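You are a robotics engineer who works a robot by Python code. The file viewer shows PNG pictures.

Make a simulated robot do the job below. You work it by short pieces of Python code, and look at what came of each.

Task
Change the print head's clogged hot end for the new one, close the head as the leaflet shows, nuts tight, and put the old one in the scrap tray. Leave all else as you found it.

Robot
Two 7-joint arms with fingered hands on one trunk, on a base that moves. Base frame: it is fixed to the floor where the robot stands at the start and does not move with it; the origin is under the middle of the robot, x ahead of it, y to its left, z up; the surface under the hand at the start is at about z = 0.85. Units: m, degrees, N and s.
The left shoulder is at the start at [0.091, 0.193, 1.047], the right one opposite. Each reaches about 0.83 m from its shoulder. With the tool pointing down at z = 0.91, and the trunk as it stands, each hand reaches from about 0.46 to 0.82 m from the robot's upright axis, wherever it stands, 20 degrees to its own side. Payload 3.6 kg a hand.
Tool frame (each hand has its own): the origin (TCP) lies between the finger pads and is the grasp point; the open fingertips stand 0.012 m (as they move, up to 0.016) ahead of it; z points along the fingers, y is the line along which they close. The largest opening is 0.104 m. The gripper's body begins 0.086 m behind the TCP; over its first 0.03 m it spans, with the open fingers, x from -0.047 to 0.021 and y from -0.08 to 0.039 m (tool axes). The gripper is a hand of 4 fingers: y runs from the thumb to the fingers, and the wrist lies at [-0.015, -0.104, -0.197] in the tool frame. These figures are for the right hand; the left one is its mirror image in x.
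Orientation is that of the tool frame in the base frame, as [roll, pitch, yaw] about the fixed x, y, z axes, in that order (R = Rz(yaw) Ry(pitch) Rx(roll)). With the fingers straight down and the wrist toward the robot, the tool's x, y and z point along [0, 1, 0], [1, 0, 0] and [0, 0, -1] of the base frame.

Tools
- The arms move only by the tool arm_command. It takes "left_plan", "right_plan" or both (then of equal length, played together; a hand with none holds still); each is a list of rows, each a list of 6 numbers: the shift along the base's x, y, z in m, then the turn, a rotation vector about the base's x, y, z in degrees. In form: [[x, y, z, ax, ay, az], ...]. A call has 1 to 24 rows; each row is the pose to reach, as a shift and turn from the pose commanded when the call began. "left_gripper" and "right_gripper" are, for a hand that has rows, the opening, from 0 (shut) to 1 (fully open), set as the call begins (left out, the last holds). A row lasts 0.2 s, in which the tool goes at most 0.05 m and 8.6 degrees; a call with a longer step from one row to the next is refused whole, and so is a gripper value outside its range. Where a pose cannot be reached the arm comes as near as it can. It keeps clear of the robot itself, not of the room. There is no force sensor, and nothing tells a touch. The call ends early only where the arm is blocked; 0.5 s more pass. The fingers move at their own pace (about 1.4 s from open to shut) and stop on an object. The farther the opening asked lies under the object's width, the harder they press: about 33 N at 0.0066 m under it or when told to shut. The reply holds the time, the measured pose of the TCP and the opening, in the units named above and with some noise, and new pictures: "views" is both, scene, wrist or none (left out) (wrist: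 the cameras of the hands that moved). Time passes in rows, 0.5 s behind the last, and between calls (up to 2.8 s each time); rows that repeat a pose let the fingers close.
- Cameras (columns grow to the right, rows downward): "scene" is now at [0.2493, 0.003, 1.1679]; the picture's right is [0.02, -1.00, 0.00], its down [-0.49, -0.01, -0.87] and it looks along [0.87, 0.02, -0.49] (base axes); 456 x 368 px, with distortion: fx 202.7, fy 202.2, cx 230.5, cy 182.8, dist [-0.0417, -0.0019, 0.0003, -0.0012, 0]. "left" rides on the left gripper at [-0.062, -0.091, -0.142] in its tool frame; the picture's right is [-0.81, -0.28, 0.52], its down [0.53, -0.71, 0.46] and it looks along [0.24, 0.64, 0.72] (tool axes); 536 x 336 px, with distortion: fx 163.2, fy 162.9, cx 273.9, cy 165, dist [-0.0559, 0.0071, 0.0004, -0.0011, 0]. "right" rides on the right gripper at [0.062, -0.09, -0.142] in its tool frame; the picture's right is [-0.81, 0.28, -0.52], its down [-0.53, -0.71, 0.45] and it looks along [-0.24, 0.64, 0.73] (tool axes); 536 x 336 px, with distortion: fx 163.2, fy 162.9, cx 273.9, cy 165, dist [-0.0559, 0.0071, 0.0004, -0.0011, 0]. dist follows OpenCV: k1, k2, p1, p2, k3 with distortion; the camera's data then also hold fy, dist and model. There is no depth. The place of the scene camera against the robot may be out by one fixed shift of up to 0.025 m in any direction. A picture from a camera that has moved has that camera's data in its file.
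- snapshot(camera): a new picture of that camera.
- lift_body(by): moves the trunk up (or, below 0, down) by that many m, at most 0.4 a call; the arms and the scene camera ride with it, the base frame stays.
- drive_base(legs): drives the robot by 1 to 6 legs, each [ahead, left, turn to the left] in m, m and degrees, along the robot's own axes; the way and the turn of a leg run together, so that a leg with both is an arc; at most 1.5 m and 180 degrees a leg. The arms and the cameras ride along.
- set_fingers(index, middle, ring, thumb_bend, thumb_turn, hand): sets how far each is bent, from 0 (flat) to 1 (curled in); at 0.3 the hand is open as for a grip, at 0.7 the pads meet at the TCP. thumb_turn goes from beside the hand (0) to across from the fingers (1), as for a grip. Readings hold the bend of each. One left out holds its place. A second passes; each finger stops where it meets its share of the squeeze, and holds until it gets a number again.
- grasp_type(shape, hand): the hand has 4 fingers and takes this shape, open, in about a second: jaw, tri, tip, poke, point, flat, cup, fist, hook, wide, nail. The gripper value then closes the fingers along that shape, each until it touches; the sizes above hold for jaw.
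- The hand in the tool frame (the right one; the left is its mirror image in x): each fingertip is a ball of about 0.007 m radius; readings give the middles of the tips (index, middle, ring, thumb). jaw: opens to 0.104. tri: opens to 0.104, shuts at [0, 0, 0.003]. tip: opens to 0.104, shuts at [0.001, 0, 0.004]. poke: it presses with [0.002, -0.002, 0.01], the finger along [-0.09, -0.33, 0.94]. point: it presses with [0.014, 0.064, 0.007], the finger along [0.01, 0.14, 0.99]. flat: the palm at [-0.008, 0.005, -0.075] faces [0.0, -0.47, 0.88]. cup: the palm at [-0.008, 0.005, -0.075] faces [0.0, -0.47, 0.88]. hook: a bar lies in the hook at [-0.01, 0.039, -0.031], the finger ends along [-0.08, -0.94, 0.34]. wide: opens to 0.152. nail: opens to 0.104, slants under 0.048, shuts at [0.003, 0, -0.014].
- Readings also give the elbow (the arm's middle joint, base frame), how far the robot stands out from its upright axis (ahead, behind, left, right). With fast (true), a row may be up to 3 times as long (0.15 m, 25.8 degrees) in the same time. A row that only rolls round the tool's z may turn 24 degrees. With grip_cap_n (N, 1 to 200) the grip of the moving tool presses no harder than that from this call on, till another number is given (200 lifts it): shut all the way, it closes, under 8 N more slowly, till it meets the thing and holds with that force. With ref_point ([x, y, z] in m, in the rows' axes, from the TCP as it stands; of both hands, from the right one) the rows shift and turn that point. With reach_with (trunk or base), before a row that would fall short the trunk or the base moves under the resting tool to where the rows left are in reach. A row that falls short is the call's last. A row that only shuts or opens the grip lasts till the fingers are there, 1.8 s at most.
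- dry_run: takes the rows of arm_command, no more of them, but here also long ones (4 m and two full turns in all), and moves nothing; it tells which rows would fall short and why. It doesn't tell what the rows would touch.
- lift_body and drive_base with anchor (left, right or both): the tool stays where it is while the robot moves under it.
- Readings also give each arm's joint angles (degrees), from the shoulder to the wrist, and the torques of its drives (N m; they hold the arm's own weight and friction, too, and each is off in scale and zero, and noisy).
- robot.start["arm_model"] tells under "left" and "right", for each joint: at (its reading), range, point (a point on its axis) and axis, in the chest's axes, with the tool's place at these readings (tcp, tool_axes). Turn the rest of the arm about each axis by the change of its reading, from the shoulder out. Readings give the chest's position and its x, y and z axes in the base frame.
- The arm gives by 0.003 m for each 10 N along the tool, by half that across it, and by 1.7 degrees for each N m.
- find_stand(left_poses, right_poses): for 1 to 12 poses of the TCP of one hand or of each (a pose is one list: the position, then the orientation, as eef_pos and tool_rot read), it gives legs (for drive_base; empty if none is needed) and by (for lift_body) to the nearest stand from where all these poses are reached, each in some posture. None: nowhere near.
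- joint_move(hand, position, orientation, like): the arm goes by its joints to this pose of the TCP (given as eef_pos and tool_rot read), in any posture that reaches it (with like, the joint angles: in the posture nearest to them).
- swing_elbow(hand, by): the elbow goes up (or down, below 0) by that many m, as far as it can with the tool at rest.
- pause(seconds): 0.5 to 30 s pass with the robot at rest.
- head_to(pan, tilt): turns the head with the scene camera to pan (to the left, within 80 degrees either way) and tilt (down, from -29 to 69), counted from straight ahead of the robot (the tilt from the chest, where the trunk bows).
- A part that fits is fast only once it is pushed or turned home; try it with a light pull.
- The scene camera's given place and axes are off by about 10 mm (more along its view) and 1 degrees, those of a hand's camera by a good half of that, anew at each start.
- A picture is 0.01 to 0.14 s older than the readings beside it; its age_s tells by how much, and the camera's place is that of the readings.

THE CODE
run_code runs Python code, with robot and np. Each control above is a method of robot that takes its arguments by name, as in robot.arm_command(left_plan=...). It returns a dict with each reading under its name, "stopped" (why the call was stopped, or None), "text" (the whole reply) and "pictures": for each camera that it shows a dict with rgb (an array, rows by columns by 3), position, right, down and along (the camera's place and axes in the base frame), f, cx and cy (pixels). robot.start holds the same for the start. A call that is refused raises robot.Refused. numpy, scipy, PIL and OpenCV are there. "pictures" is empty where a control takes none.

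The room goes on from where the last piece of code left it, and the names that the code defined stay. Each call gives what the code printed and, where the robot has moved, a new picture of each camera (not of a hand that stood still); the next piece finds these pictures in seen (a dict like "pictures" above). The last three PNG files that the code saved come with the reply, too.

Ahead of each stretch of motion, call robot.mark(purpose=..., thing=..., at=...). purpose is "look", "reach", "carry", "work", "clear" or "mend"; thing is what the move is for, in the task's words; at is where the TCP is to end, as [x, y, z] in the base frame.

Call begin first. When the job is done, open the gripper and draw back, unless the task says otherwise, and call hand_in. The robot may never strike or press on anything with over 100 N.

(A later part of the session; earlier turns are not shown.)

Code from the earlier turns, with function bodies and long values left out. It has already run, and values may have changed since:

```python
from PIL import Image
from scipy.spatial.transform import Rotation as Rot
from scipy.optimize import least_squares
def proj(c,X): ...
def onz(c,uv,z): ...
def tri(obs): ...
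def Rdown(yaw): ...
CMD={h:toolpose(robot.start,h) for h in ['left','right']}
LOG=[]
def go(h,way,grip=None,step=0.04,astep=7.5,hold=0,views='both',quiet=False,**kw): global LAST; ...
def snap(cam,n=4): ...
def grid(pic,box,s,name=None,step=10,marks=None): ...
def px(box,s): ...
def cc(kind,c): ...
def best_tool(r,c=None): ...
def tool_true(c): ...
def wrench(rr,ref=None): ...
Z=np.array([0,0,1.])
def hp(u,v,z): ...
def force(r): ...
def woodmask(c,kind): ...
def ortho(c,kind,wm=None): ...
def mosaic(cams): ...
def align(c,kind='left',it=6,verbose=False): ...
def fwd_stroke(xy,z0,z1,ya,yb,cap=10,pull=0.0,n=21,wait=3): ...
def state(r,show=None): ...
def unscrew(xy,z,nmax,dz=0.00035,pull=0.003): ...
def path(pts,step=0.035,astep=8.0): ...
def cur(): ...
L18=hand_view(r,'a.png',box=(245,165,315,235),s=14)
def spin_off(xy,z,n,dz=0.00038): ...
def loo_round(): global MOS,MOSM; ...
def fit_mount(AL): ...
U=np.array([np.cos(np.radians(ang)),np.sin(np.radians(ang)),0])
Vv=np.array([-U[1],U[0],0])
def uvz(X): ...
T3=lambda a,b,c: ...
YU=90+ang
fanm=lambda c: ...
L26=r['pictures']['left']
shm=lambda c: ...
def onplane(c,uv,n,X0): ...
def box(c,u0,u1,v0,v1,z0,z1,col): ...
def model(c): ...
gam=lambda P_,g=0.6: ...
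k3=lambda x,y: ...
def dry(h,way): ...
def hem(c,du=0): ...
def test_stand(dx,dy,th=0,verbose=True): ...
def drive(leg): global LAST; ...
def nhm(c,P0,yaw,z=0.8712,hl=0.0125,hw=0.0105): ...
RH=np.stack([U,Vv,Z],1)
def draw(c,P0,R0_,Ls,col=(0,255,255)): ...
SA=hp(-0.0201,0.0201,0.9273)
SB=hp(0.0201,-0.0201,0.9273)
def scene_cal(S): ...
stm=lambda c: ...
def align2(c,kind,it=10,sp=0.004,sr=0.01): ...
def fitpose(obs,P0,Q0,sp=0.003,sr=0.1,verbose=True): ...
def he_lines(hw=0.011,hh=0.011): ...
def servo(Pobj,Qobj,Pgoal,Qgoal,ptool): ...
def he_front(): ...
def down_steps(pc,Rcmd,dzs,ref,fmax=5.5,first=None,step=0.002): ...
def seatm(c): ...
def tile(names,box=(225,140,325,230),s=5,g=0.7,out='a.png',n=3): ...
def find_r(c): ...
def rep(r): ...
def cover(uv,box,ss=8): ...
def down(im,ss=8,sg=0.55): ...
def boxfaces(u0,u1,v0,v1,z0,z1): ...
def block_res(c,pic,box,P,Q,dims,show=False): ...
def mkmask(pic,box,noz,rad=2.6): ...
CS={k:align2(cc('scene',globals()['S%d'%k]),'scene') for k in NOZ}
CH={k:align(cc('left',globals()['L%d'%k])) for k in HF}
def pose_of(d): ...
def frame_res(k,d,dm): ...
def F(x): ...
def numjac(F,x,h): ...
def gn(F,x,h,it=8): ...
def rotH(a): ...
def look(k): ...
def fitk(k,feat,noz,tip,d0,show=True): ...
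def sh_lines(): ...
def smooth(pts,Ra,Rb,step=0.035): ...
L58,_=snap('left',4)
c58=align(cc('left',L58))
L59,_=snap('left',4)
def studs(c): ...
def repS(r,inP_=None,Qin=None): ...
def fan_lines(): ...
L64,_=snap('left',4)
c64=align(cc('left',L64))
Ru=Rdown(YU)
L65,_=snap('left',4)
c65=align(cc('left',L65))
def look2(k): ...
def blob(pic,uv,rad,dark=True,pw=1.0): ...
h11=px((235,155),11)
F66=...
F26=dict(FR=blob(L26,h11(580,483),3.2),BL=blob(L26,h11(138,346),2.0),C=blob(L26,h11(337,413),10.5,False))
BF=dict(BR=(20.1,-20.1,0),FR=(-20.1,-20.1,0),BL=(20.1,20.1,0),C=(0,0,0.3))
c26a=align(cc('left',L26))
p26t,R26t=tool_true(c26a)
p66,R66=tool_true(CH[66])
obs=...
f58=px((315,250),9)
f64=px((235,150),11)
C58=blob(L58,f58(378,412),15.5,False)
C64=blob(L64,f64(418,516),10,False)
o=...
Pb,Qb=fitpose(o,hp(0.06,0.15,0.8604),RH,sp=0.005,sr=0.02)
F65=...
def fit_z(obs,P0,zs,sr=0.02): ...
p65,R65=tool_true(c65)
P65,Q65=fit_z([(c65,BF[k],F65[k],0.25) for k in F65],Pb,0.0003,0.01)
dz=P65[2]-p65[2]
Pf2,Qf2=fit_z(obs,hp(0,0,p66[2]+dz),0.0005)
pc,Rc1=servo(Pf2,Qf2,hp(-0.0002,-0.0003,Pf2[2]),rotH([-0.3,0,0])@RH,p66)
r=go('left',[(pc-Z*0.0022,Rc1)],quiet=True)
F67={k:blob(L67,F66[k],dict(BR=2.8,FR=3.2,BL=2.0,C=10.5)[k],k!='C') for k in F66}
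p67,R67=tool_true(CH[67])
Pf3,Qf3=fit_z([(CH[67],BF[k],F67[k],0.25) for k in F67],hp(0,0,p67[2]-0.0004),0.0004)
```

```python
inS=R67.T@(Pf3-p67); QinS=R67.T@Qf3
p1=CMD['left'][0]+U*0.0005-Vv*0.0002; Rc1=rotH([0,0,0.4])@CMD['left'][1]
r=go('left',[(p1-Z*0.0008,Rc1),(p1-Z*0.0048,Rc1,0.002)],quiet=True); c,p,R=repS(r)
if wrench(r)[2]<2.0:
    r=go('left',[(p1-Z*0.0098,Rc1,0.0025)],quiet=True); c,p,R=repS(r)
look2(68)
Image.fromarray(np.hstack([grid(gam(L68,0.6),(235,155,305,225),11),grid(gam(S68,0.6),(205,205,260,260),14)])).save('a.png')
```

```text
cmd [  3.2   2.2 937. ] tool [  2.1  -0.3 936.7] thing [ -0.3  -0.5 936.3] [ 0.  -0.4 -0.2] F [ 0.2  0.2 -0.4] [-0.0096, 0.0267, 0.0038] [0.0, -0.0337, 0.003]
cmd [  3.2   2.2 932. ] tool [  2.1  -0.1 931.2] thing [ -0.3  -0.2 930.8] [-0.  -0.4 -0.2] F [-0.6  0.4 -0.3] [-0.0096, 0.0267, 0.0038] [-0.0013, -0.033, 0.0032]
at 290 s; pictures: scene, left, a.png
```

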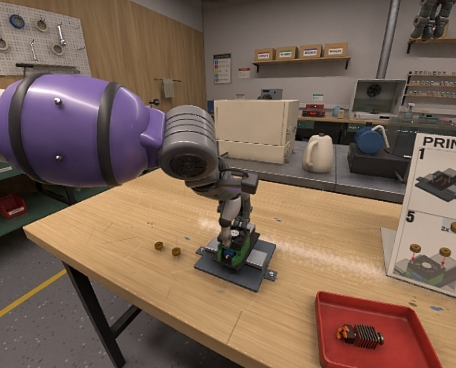

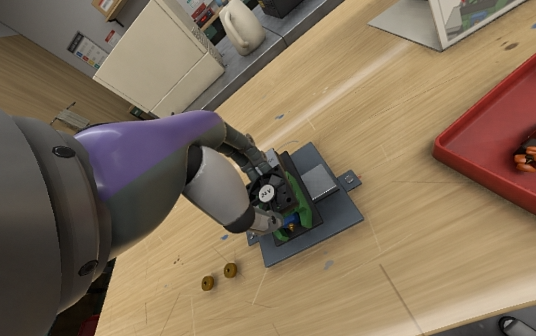

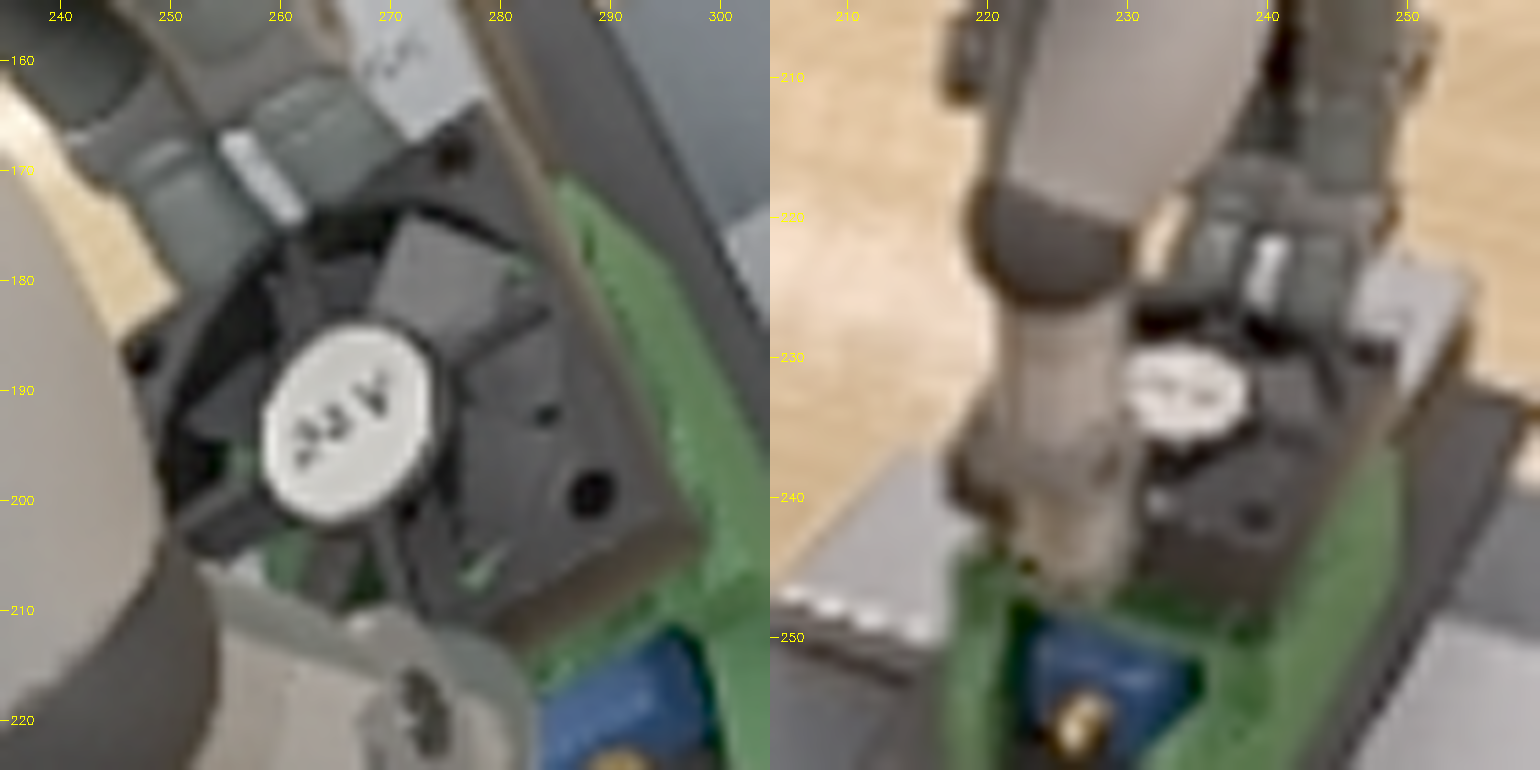

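```python
p1=CMD['left'][0]
r=go('left',[(p1-Z*0.007,Rc1,0.0035),(p1-Z*0.0102,Rc1,0.0016)],quiet=True); c,p,R=repS(r)
look2(69)
Image.fromarray(np.hstack([grid(gam(L69,0.6),(235,155,305,225),11),grid(gam(L26,0.6),(235,155,305,225),11)])).save('a.png')
```

```text
cmd [  3.2   2.2 921.8] tool [  2.    0.2 922.4] thing [ -0.4   0.  922. ] [-0.  -0.4 -0.3] F [-0.8  0.2  2.6] [-0.0096, 0.0267, 0.0038] [-0.0013, -0.033, 0.0032]
at 291 s; pictures: scene, left, a.png
```

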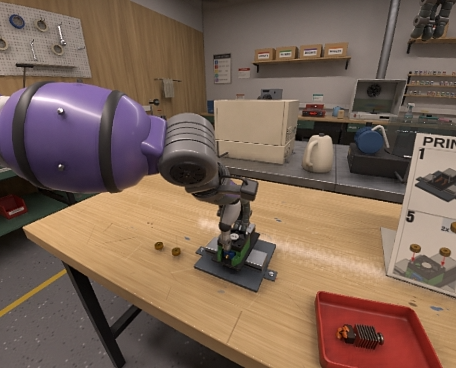

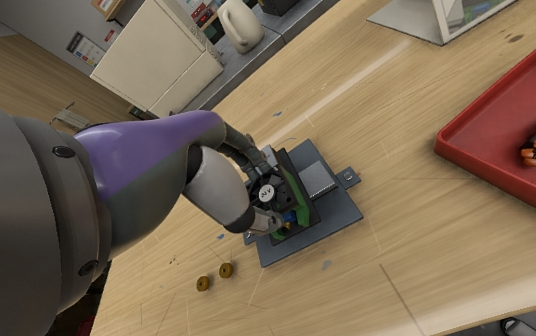

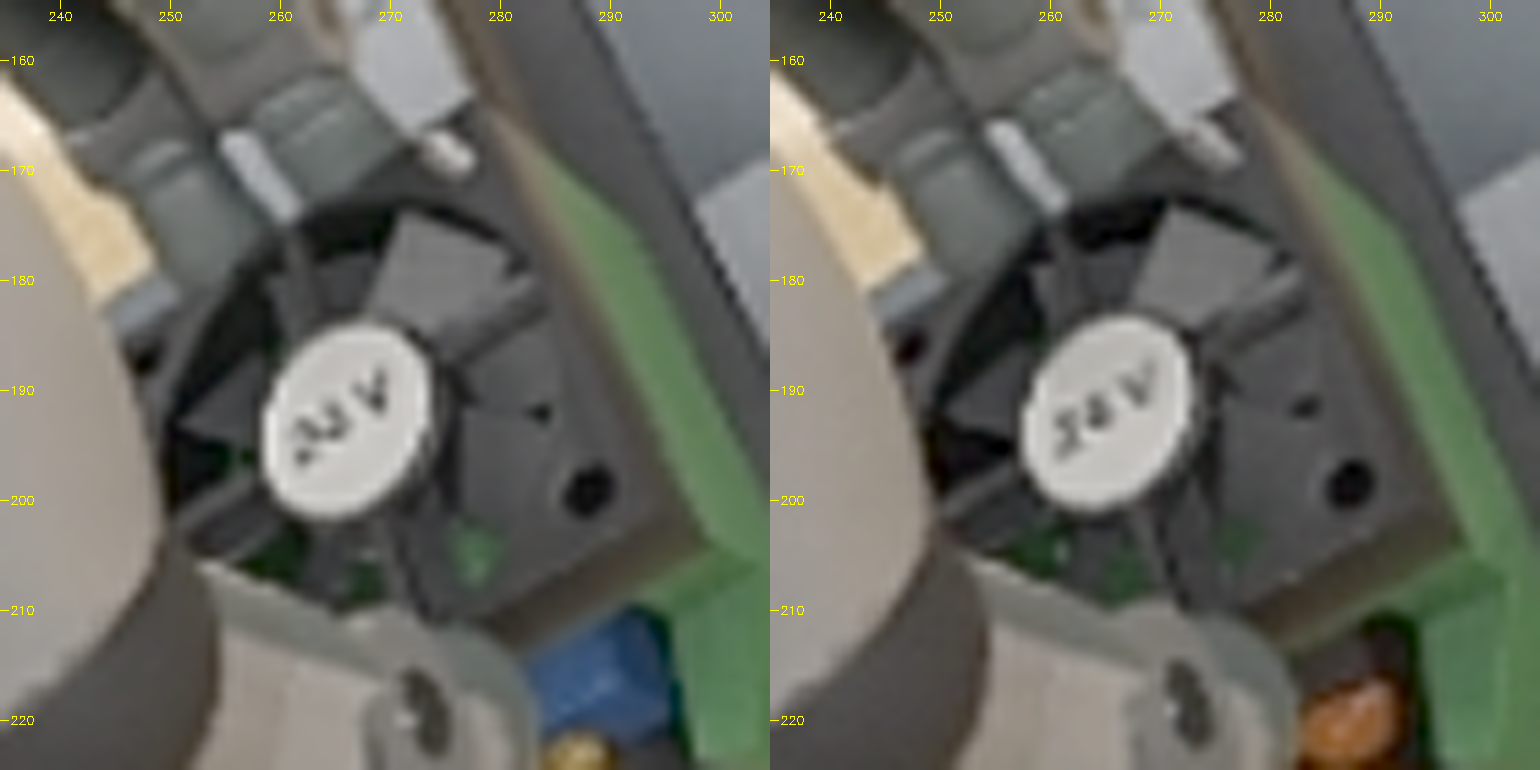

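```python
for i,(k,pic,r) in enumerate(LOG):
    if k=='left' and r['clock']<203 and r['left_shape']=='tip':
        p,R=best_tool(r); T=np.array(r['left_fingertips'])[[0,3]]
        print(i,round(r['clock'],1),uvz(p),'yaw',round(np.degrees(np.arctan2(R[1,0],R[0,0]))),T[0],T[1],r['left_grip_width'],(RH.T@wrench(r)[:3]).round(1))
tile(['L18','L19','L20','L21','L22','L23','L24','L25'],box=(240,165,295,215),s=8,out='a.png',n=4)
a=grid(gam(L64,0.8),(258,262,348,328),12); Image.fromarray(a).save('b.png')
```

```text
22 25.5 [-20.3  19.6 934.6] yaw 0 [-0.0001  0.0239  0.0043] [-0.001  -0.0248  0.0025] 0.0321 [0.4 0.1 3. ]
24 26.3 [-20.1  18.5 934.5] yaw 0 [-0.0005  0.0144  0.0043] [-0.0004 -0.0176  0.003 ] 0.0186 [ 0.6 -0.9  3.1]
26 28.4 [-19.5  17.9 933.8] yaw 60 [-0.0007  0.0117  0.0039] [-0.001  -0.0153  0.0031] 0.0151 [ 1.6 -4.1  1. ]
28 30.3 [-20.2  21.7 933.8] yaw 60 [-0.0001  0.0233  0.0042] [ 0.0002 -0.0219  0.003 ] 0.0301 [-0.5  0.   3.9]
30 32.2 [-19.1  22.4 934.3] yaw 60 [-0.0006  0.014   0.004 ] [ 0.0002 -0.0162  0.0024] 0.0156 [1.1 0.5 4. ]
32 35.6 [-24.   20.8 932.8] yaw 180 [-0.0011  0.0128  0.0038] [ 0.008  -0.0122  0.0008] 0.0127 [-11.4   0.    1.7]
34 38.9 [-20.9  21.1 935.7] yaw 0 [-0.0013  0.0245  0.004 ] [ 0.0012 -0.0237  0.0031] 0.0329 [ 0.2  0.1 -1.1]
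36 40.9 [-19.2  20.8 935.4] yaw 0 [-0.0007  0.0141  0.0034] [-0.0004 -0.0159  0.0021] 0.0166 [ 0.5 -0.8 -0.8]
38 45.7 [-19.7  21.  935.5] yaw -180 [-0.0017  0.0135  0.004 ] [ 0.     -0.0149  0.0034] 0.016 [-2.5 -1.  -0.5]
40 46.3 [-19.8  20.6 937.2] yaw -180 [-0.0017  0.0135  0.004 ] [-0.0008 -0.0163  0.0023] 0.0159 [-2.4 -0.5 -5.1]
42 49.6 [-19.9  20.9 936.6] yaw 0 [0.    0.023 0.004] [-0.0006 -0.0241  0.0025] 0.0327 [-0.1  0.2  0.7]
44 55.6 [-19.3  21.2 938.2] yaw -180 [-0.0007  0.0142  0.004 ] [ 0.0015 -0.0162  0.0028] 0.0142 [-1.6 -0.8 -4.6]
46 58.9 [-19.7  21.3 936.6] yaw 0 [0.0008 0.0239 0.0028] [ 0.0004 -0.0237  0.0032] 0.0312 [-0.7  0.6  0.8]
48 65.0 [-19.2  21.7 938.5] yaw -180 [0.0007 0.0146 0.0036] [ 0.0006 -0.0146  0.0035] 0.0125 [-2.8 -0.4 -5. ]
50 68.3 [-19.3  21.4 936.7] yaw 0 [-0.0001  0.0226  0.0045] [ 0.     -0.0237  0.0024] 0.0324 [ 0.1 -0.3 -0.3]
52 74.5 [-19.9  20.3 938.7] yaw 180 [0.0001 0.0128 0.0039] [ 0.0008 -0.0162  0.003 ] 0.0132 [-2.6 -0.6 -3.5]
54 77.8 [-19.5  21.5 936.7] yaw 0 [0.0002 0.0224 0.0036] [ 0.     -0.0241  0.0028] 0.0329 [-0.   0.1 -0.1]
56 83.8 [-19.8  20.5 938.7] yaw -180 [-0.0022  0.0135  0.0037] [-0.0003 -0.0159  0.0029] 0.0139 [-2.6 -0.6 -4.3]
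58 87.1 [-19.5  21.4 937.4] yaw 0 [-0.0007  0.0237  0.0048] [ 0.0004 -0.024   0.003 ] 0.0304 [-0.  -0.   0.4]
60 93.2 [-19.5  20.3 939.2] yaw -180 [-0.0006  0.0129  0.005 ] [ 0.     -0.0164  0.0036] 0.0103 [-2.3 -0.1 -3.9]
62 96.4 [-19.2  19.9 936.2] yaw 0 [0.0003 0.0242 0.0036] [ 0.0007 -0.024   0.0028] 0.0324 [ 0.2 -0.2 -1.2]
64 102.5 [-20.4  21.2 940.6] yaw -180 [-0.0008  0.0145  0.0041] [-0.0017 -0.0159  0.0024] 0.0143 [ 0.3 -0.1  0.6]
66 105.9 [-34.4 129.8 871.5] yaw 98 [-0.0008  0.0145  0.0041] [-0.0009 -0.0145  0.003 ] 0.0148 [ 1.1  0.  -1.8]
68 106.7 [-34.9 130.1 862.7] yaw 98 [-0.0008  0.0145  0.0041] [-0.0009 -0.0145  0.003 ] 0.0148 [-1.5 -0.   2. ]
70 108.8 [-35.  130.4 884.3] yaw 98 [-0.0005  0.0239  0.0035] [-0.0004 -0.0248  0.0029] 0.0314 [-0.4 -0.1  0.3]
72 111.1 [ 19.6 -19.1 934.1] yaw 85 [-0.0005  0.0239  0.0035] [-0.0004 -0.0248  0.0029] 0.0317 [ 0.2 -0.1  0.8]
74 115.9 [ 20.6 -19.  934.1] yaw -180 [-0.0013  0.013   0.0045] [-0.0005 -0.0155  0.0027] 0.0136 [-2.7  0.1 -3. ]
76 120.2 [ 19.4 -19.7 935.6] yaw 0 [0.     0.023  0.0041] [-0.0005 -0.0255  0.0031] 0.0312 [ 0.1 -0.3 -0.6]
78 126.2 [ 20.5 -19.5 935.8] yaw -180 [0.     0.0142 0.0043] [-0.0013 -0.015   0.0018] 0.0145 [-2.4  0.2 -1.8]
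80 130.5 [ 21.3 -19.1 935.8] yaw 0 [0.0002 0.0227 0.0045] [ 0.001 -0.023  0.003] 0.0315 [-0.1  0.  -0.2]
82 136.4 [ 19.5 -18.9 935.7] yaw -180 [-0.0003  0.0129  0.0042] [-0.0002 -0.016   0.0027] 0.0159 [-1.9  2.   0. ]
84 140.5 [ 20.3 -19.1 936.5] yaw 0 [0.0002 0.0226 0.0042] [-0.0001 -0.0247  0.0034] 0.0323 [-0.3  0.1 -0.3]
86 146.5 [ 20.1 -18.3 936.7] yaw -180 [0.0002 0.013  0.0041] [-0.0003 -0.0155  0.0011] 0.0142 [-2.3  1.5 -0.8]
88 150.6 [ 21.2 -19.3 935.8] yaw 0 [-0.0007  0.0233  0.0032] [ 0.0012 -0.0239  0.0028] 0.0344 [-0.3  0.4  0.3]
90 156.9 [ 19.1 -18.5 937.5] yaw -180 [-0.0005  0.0134  0.0037] [-0.002  -0.0168  0.0024] 0.0124 [-4.   0.   1.5]
92 161.2 [ 19.5 -18.7 937.3] yaw 0 [0.0002 0.0247 0.0045] [-0.0003 -0.0236  0.0023] 0.0342 [-0.   0.1 -0.2]
94 167.4 [ 20.4 -19.7 936.5] yaw -180 [-0.0001  0.0143  0.0036] [-0.0013 -0.015   0.0029] 0.015 [-1.5 -0.8  1.6]
96 171.5 [ 21.  -19.7 937.1] yaw 0 [-0.0004  0.0223  0.0038] [ 0.0005 -0.0233  0.003 ] 0.0329 [-0.4  0.2 -0.2]
98 177.4 [ 21.1 -19.8 939.3] yaw 180 [-0.0009  0.0143  0.0042] [ 0.0004 -0.0158  0.0028] 0.0161 [-2.2 -0.6 -4.4]
100 180.7 [ 20.5 -18.8 937.6] yaw 0 [0.0001 0.0227 0.0036] [ 0.0003 -0.0241  0.0027] 0.0322 [-0.7  0.8  0.6]
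102 186.7 [ 19.6 -18.7 938.7] yaw -180 [0.0004 0.0139 0.0038] [ 0.0011 -0.0151  0.0028] 0.0142 [-1.7  2.6 -5. ]
104 189.9 [ 20.1 -19.  938. ] yaw 0 [-0.0005  0.0234  0.0049] [ 0.0003 -0.0244  0.0034] 0.032 [-0.   0.1 -0.3]
106 196.0 [ 21.1 -18.8 941.2] yaw 180 [-0.001   0.0132  0.0044] [-0.0033 -0.0157  0.0029] 0.0139 [-0.3 -0.3  0.6]
108 199.5 [-34.6 180.1 862.3] yaw 98 [-0.0003  0.0132  0.0035] [-0.0002 -0.0158  0.003 ] 0.0119 [-1.6  0.   2.5]
110 201.8 [-33.7 167.4 905.2] yaw 95 [0.0002 0.0244 0.0043] [-0.0002 -0.0241  0.0034] 0.0313 [-0.  -0.1 -0.1]
at 291 s; pictures: a.png, b.png
```

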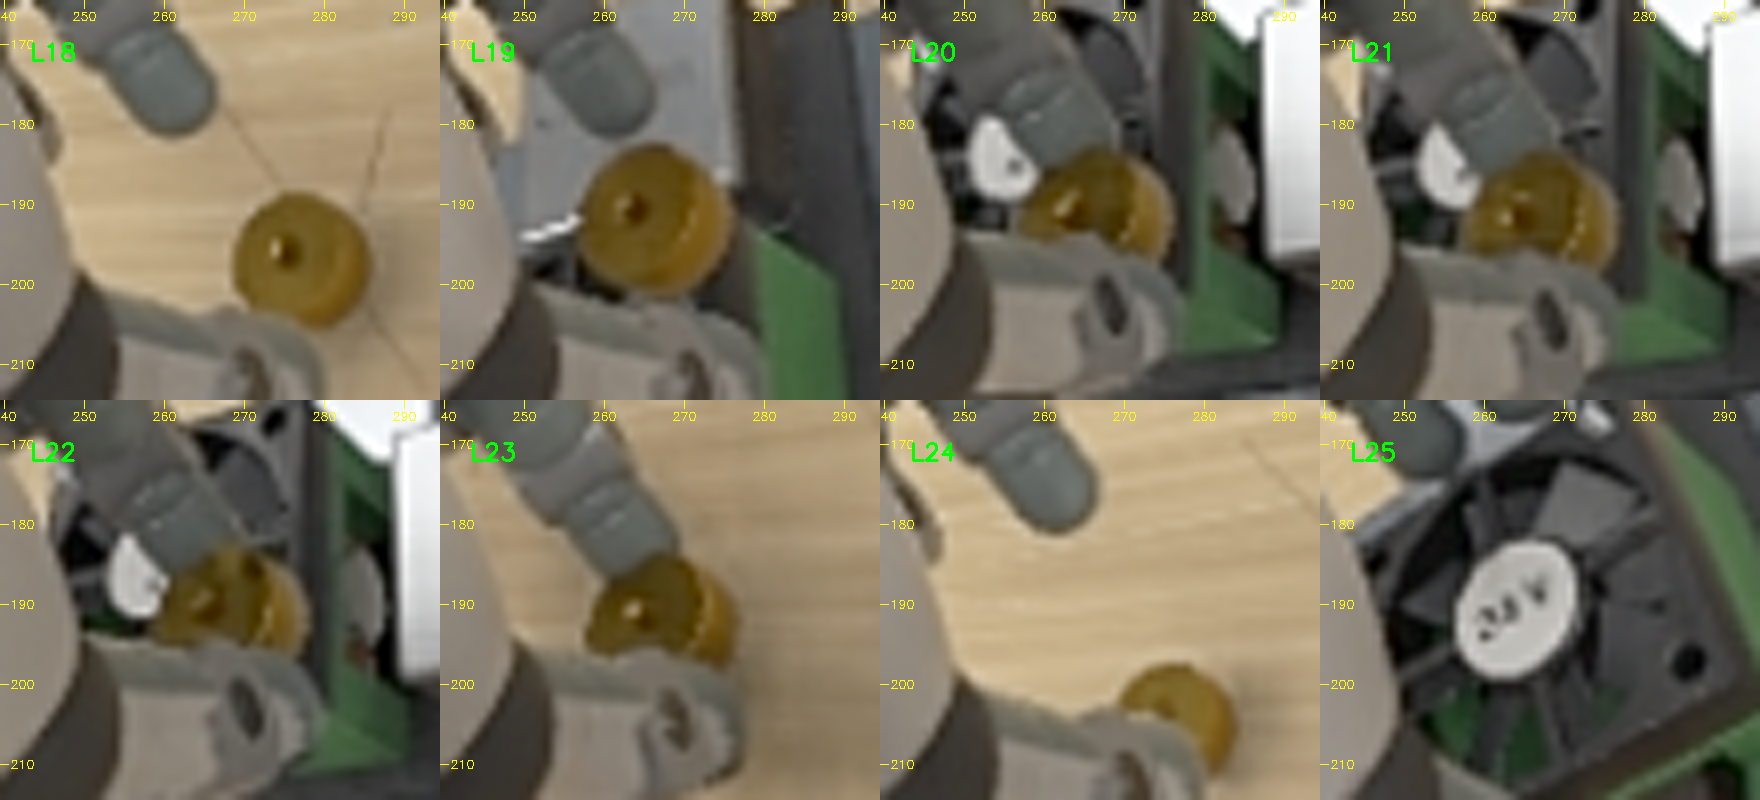

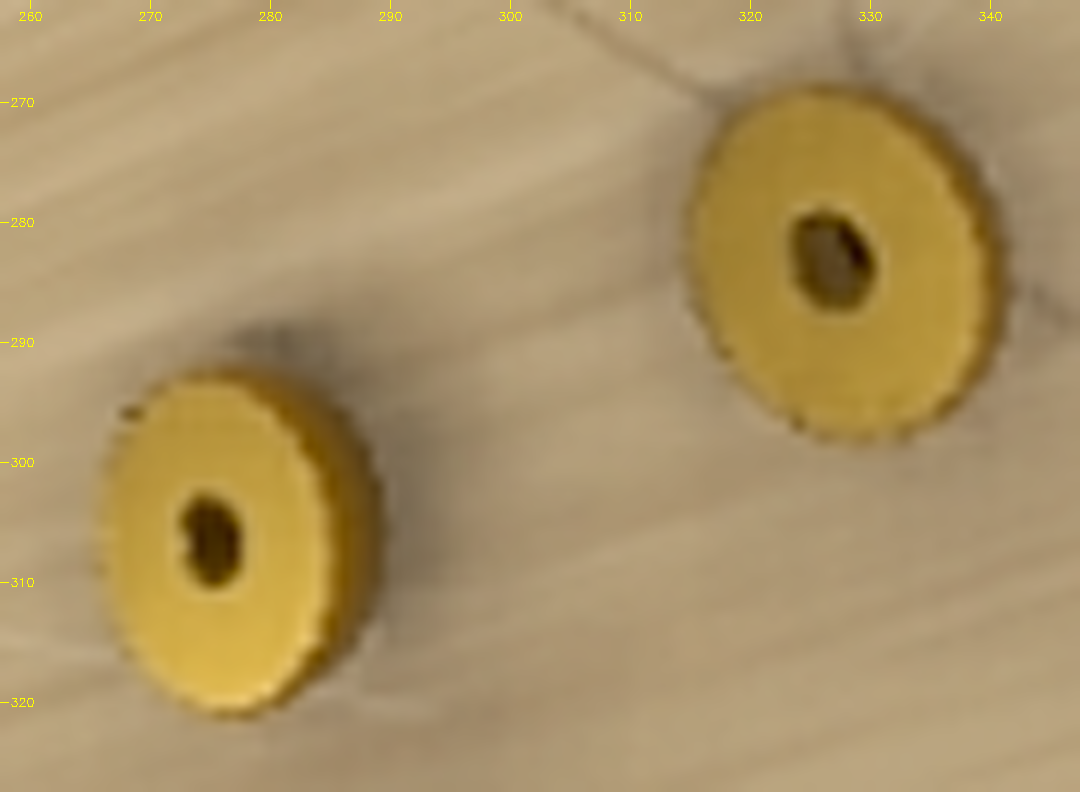

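```python
f12=px((258,262),12)
c65=align(cc('left',L65)); c59=align(cc('left',L59))
def nutobs(X,views,rad):
    o=[]
    for (c,pic),rd in zip(views,rad):
        uv=proj(c,X[None]).ravel()
        if 5<uv[0]<530 and 5<uv[1]<330: b=blob(pic,uv,rd); o.append((c,b)); print('  ',(b-uv).round(1),b.round(1))
    return o
XA0=np.ravel(onz(c64,f12(832,260),0.8626)); XB0=np.ravel(onz(c64,f12(211,542),0.8626)); print(uvz(XA0),uvz(XB0))
c18a=align(cc('left',L18))
oA=nutobs(XA0,[(c64,L64),(c65,L65),(CH[66],L66),(CH[69],L69),(c18a,L18)],[5.5,6,2.5,2.8,2.8]); XA,e=tri(oA); print(uvz(XA),e)
oB=nutobs(XB0,[(c64,L64),(c65,L65),(CH[66],L66),(c58,L58),(c59,L59)],[5,5.5,2.5,3.2,4.2]); XB,e=tri(oB); print(uvz(XB),e)
a=grid(gam(L64,0.8),(478,45,523,90),14,marks=studs(c64)); b=grid(gam(L64,0.8),(480,140,525,185),14,marks=studs(c64))
Image.fromarray(np.hstack([a,b])).save('a.png')
print(uvz(SA),uvz(SB))
```

```text
[-33.6 129.1 862.6] [-36.2 179.1 862.6]
   [ 0. -0.] [326.9 283.2]
   [-0.2 -0. ] [323.1 287.2]
   [ 0.1 -0.2] [231.4 269.5]
   [-0.  -0.1] [223.6 270. ]
   [ 0.2 -0.4] [275.8 196.1]
[-33.4 129.  862.6] [0.0002, 0.0002, 0.0002, 0.0001, 0.0003]
   [ 0.1 -0.1] [275.2 306.6]
   [-0.1 -0. ] [265.9 312.6]
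   [ 0.1 -0.2] [208.5 281.9]
   [-0.1  0.8] [263.1 293.2]
   [-0.1  0.7] [231.9 302.1]
[-36.1 178.6 863.1] [0.0001, 0.0002, 0.0002, 0.0002, 0.0001]
[-20.1  20.1 927.3] [ 20.1 -20.1 927.3]
at 291 s; pictures: a.png
```

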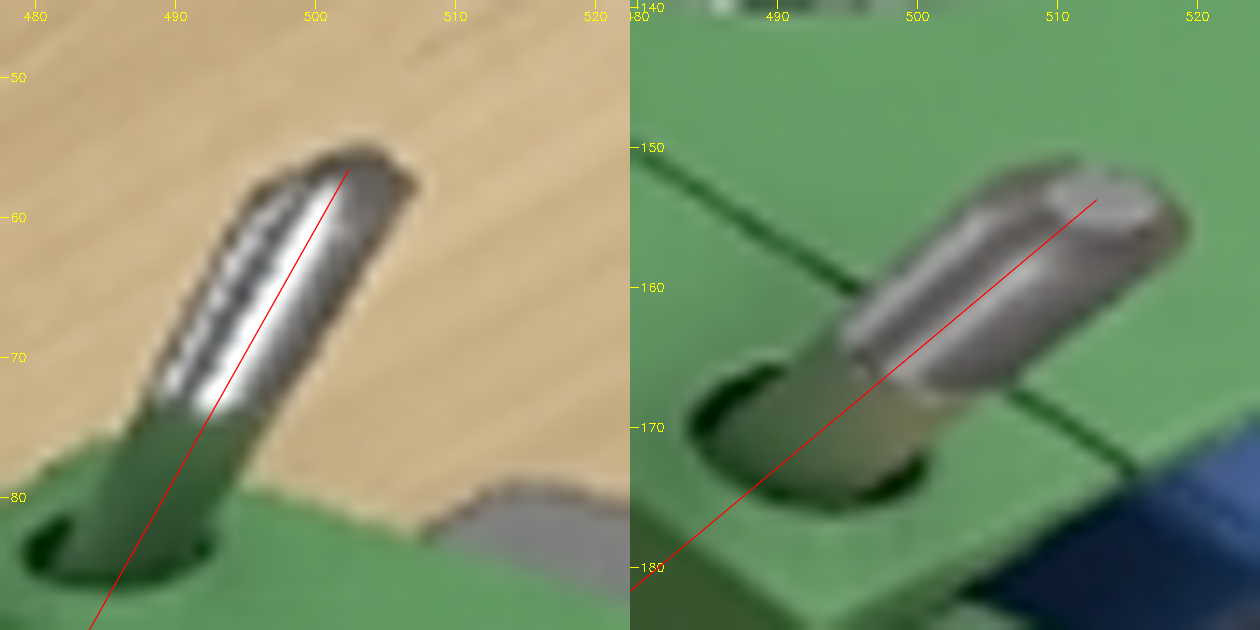

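```python
p0,Rc1=CMD['left']
robot.mark(purpose='clear',thing='fan',at=[float(t) for t in p0+Z*0.026])
r=go('left',[(p0+Z*0.0006,Rc1),(p0+Z*0.0008,Rc1),(p0+Z*0.002,Rc1),(p0+Z*0.012,Rc1),(p0+Z*0.027,Ru)],grip=0.60,quiet=True); rep(r)
L70,_=snap('left',4); c70=align(cc('left',L70))
YP=125.; Rp=Rdown(YP); MID=np.array([-0.0004,-0.0010,0])
gA=XA-Rp@MID+Z*0.0006
robot.mark(purpose='reach',thing='first brass nut',at=[float(t) for t in gA])
off=U*0.0009+Vv*0.0016
way=path([(CMD['left'][0],YU),(hp(-0.012,0.055,0.95),88),(hp(-0.03,0.118,0.925),115),(gA+off+Z*0.04,YP)])
r=go('left',way,astep=8.6,quiet=True)
r2=robot.grasp_type(shape='tip',hand='left'); print(r2['stopped'],r2['left_fingertips'])
r=go('left',[(gA+off+Z*0.034,Rp),(gA+off+Z*0.028,Rp),(gA+off+Z*0.022,Rp),(gA+off+Z*0.016,Rp)],grip=0.33,quiet=True); c,p,R=rep(r); print(r['left_fingertips'],uvz(gA))
L71,_=snap('left',4); c71=align(cc('left',L71))
def nut_lines():
    t=np.linspace(0,2*np.pi,30); return [np.c_[.009*np.cos(t),.009*np.sin(t),0*t],np.c_[.00235*np.cos(t),.00235*np.sin(t),0*t],np.c_[.009*np.cos(t),.009*np.sin(t),0*t-0.0085]]
Image.fromarray(np.hstack([grid(gam(L70,0.6),(245,160,315,230),11,marks=draw(c70,hp(0,0,0.9222),RH,fan_lines())+studs(c70)),grid(gam(L71,0.8),(245,165,300,220),14,marks=draw(c71,XA,RH,nut_lines()))])).save('a.png')
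```

```text
cmd [  3.2   2.2 948.8] tool [  1.6  -0.3 949. ] idx [ 38.9  -8.7 944.3] th [-37.1   0.4 946. ] mid [  0.9  -4.1 945.1] F [-0.3  0.2 -0.2] w 0.063
None [[-0.0001, 0.0591, 0.0026], [0.009, -0.0027, -0.0444], [0.0251, -0.0068, -0.0564], [-0.0003, -0.0591, 0.002]]
cmd [-32.3 131.6 879.2] tool [-33.7 130.6 879.3] idx [-17.9 151.6 875.4] th [-49.1 108.7 876.1] mid [-33.5 130.1 875.7] F [-1.  -0.1  0.9] w 0.0397
[[-0.0009, 0.0263, 0.0039], [0.0088, -0.0038, -0.0472], [0.0251, -0.0068, -0.0564], [0.0, -0.0268, 0.0032]] [-33.2 130.  863.2]
at 297 s; pictures: scene, left, a.png
```

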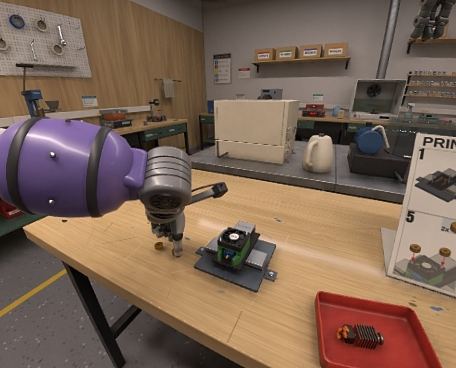

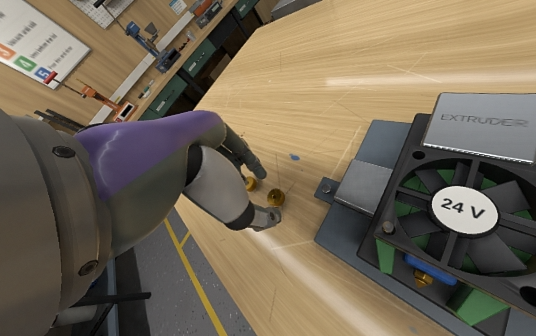

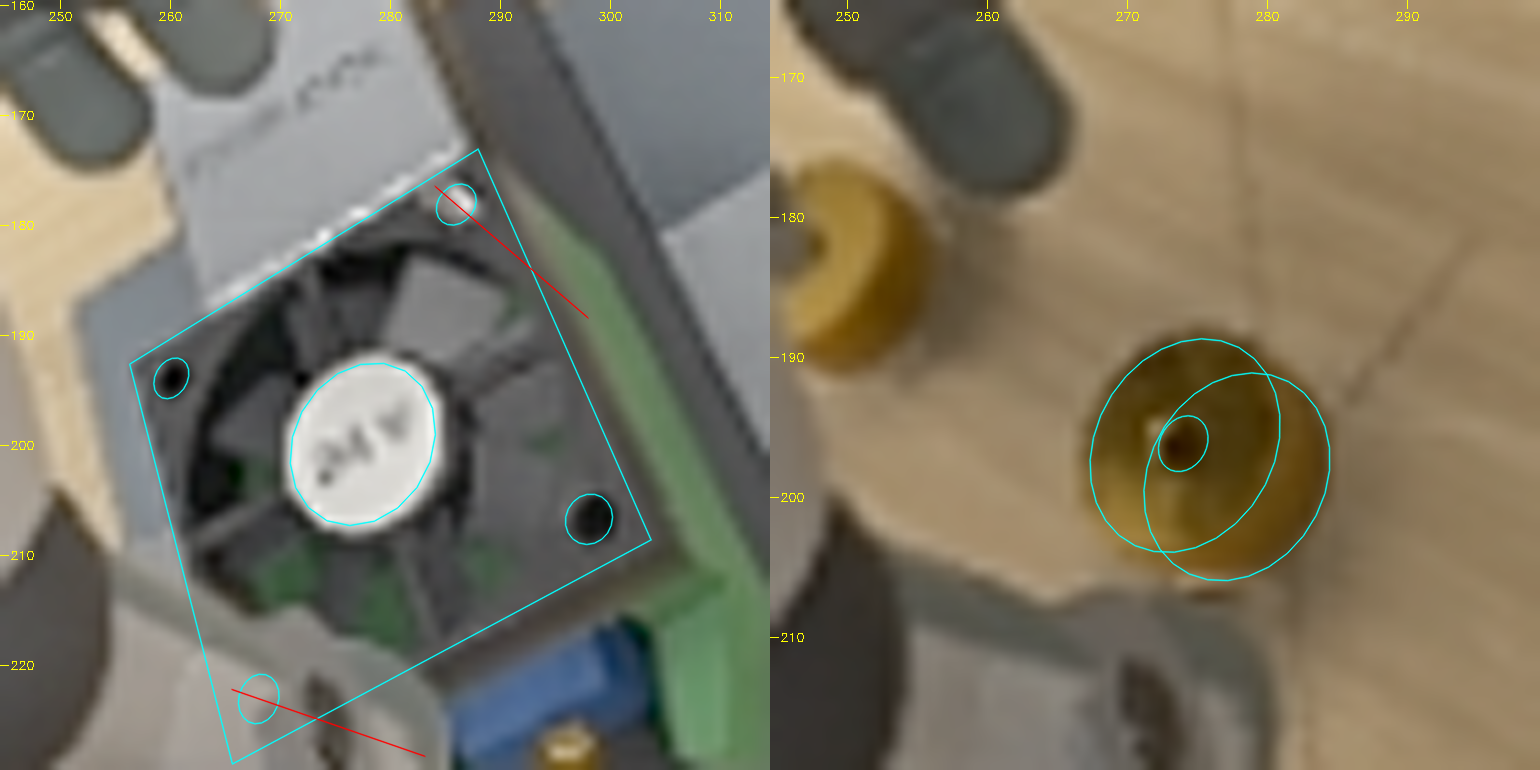

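```python
pg=gA+U*0.0012+Vv*0.0012
r=go('left',[(pg+Z*0.005,Rp),(pg,Rp)],quiet=True); c,p,R=rep(r); e=R.T@(XA-p)*1000; print('nut in tool',e.round(1))
if abs(e[0]+0.4)<0.7 and abs(e[1]+1)<1.5 and -0.5<e[2]<1.5:
    r=go('left',[(pg,Rp)],grip=0.0,grip_cap_n=10,quiet=True); c,p,R=rep(r); print(r['left_fingertips'])
L72,_=snap('left',4); c72=align(cc('left',L72))
Image.fromarray(np.hstack([grid(gam(L72,0.7),(245,170,285,210),19,marks=draw(c72,XA,RH,nut_lines())),grid(gam(L72,0.7),(245,170,285,210),19)])).save('a.png')
```

```text
cmd [-32.  131.2 863.2] tool [-33.3 130.  863.1] idx [-19.1 149.5 859.4] th [-48.4 108.4 860.1] mid [-33.8 129.  859.7] F [-0.5 -0.2  0.7] w 0.0362
nut in tool [-0.5 -0.9  0.5]
cmd [-32.  131.2 863.2] tool [-33.6 130.1 863. ] idx [-26.4 139.5 858.7] th [-43.6 116.5 860.2] mid [-35.  128.  859.4] F [ 0.   0.1 -0. ] w 0.0145
[[-0.0005, 0.0118, 0.0043], [0.0091, -0.0027, -0.0511], [0.0246, -0.0069, -0.0588], [0.0004, -0.0169, 0.0029]]
at 300 s; pictures: scene, left, a.png
```

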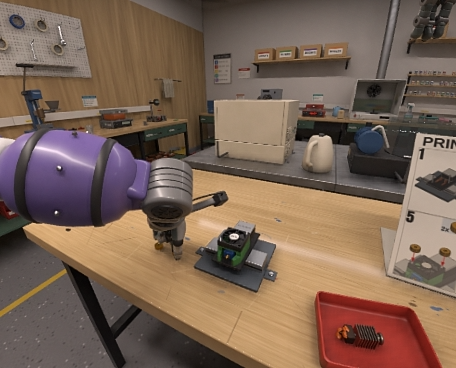

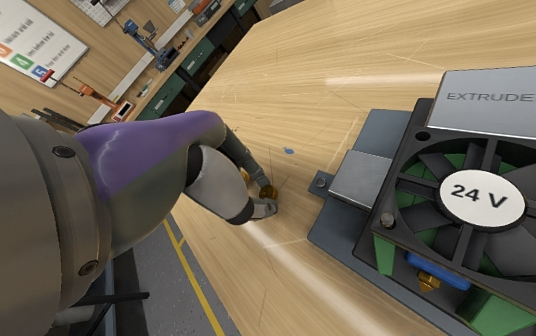

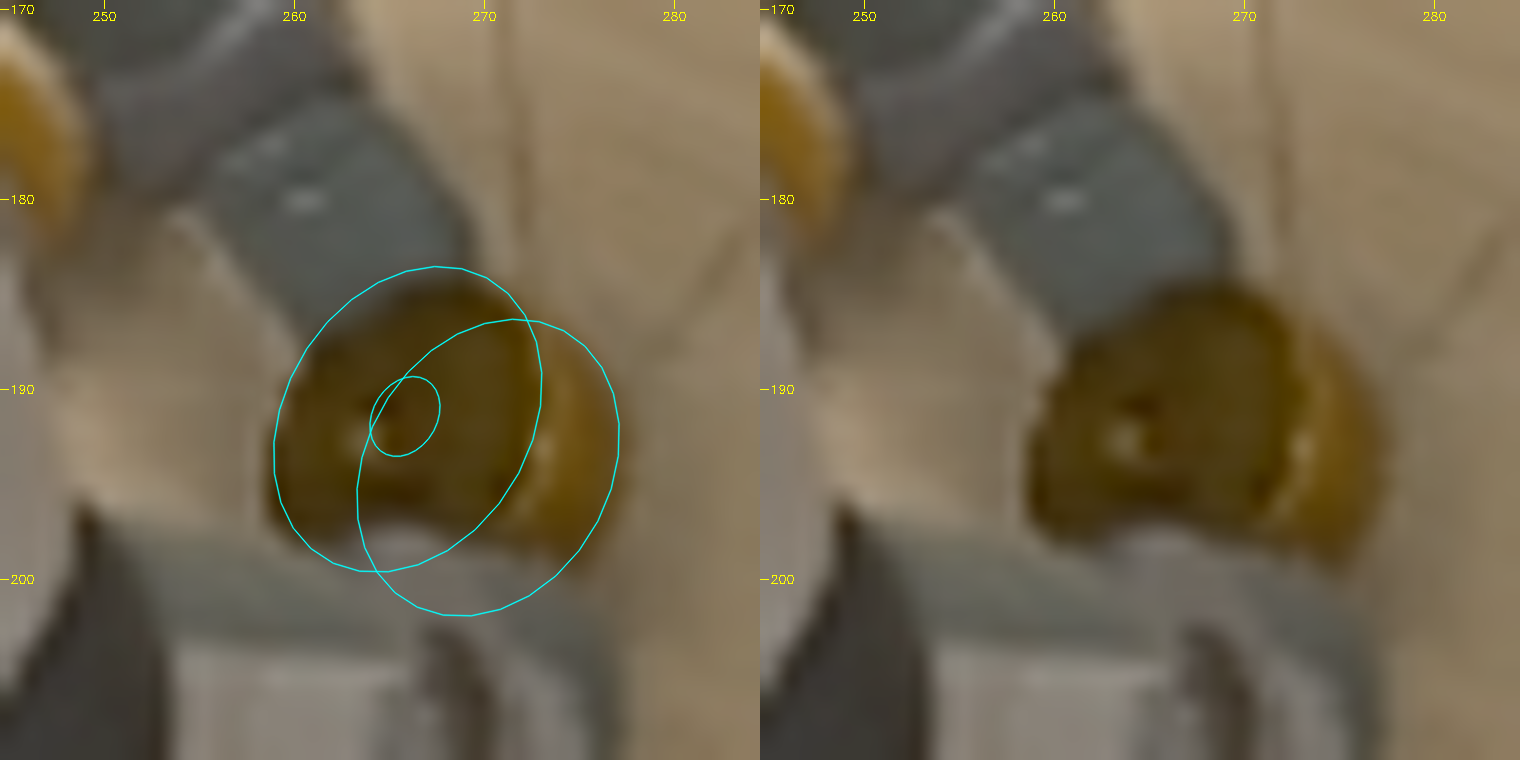

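```python
R180=Rdown(180); inN=np.array([-0.0003,-0.0023,0.0005])
tgt=np.r_[SA[:2],0.9435]-R180@inN
robot.mark(purpose='carry',thing='first brass nut',at=[float(t) for t in tgt-Z*0.005])
p0=CMD['left'][0]; off=U*0.0009+Vv*0.0016+Z*0.0005
way=path([(p0,YP),(p0+Z*0.03,YP+5),(hp(-0.03,0.095,0.935),150),(hp(-0.021,0.035,0.955),172),(tgt+off+Z*0.008,180),(tgt+off,180)])
r=go('left',way,astep=8.6,quiet=True); c,p,R=rep(r); print(r['left_fingertips'],uvz(tgt))
look2(73); p73,R73=tool_true(CH[73]); Pn=p73+R73@inN; print(uvz(Pn))
a=grid(gam(L73,0.7),(245,170,285,210),19,marks=draw(CH[73],Pn,RH,nut_lines())+studs(CH[73])); b=grid(gam(S73,0.7),(200,210,240,250),19,marks=draw(CS[73],Pn,RH,nut_lines())+studs(CS[73]))
a2=grid(gam(L73,0.7),(245,170,285,210),19); b2=grid(gam(S73,0.7),(200,210,240,250),19)
Image.fromarray(np.vstack([np.hstack([a,b]),np.hstack([a2,b2])])).save('a.png')
```

```text
cmd [-20.3  23.8 944.5] tool [-21.3  21.2 944.3] idx [-24.8  32.4 940. ] th [-15.9   5.2 941.4] mid [-20.3  18.8 940.7] F [ 0.1 -0.4  0.4] w 0.0144
[[-0.0005, 0.0118, 0.0043], [0.0076, -0.0033, -0.0578], [0.0252, -0.0046, -0.0649], [0.0004, -0.0169, 0.0029]] [-21.2  22.2 944. ]
[-20.2  19.1 943.8]
at 302 s; pictures: scene, left, a.png
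```

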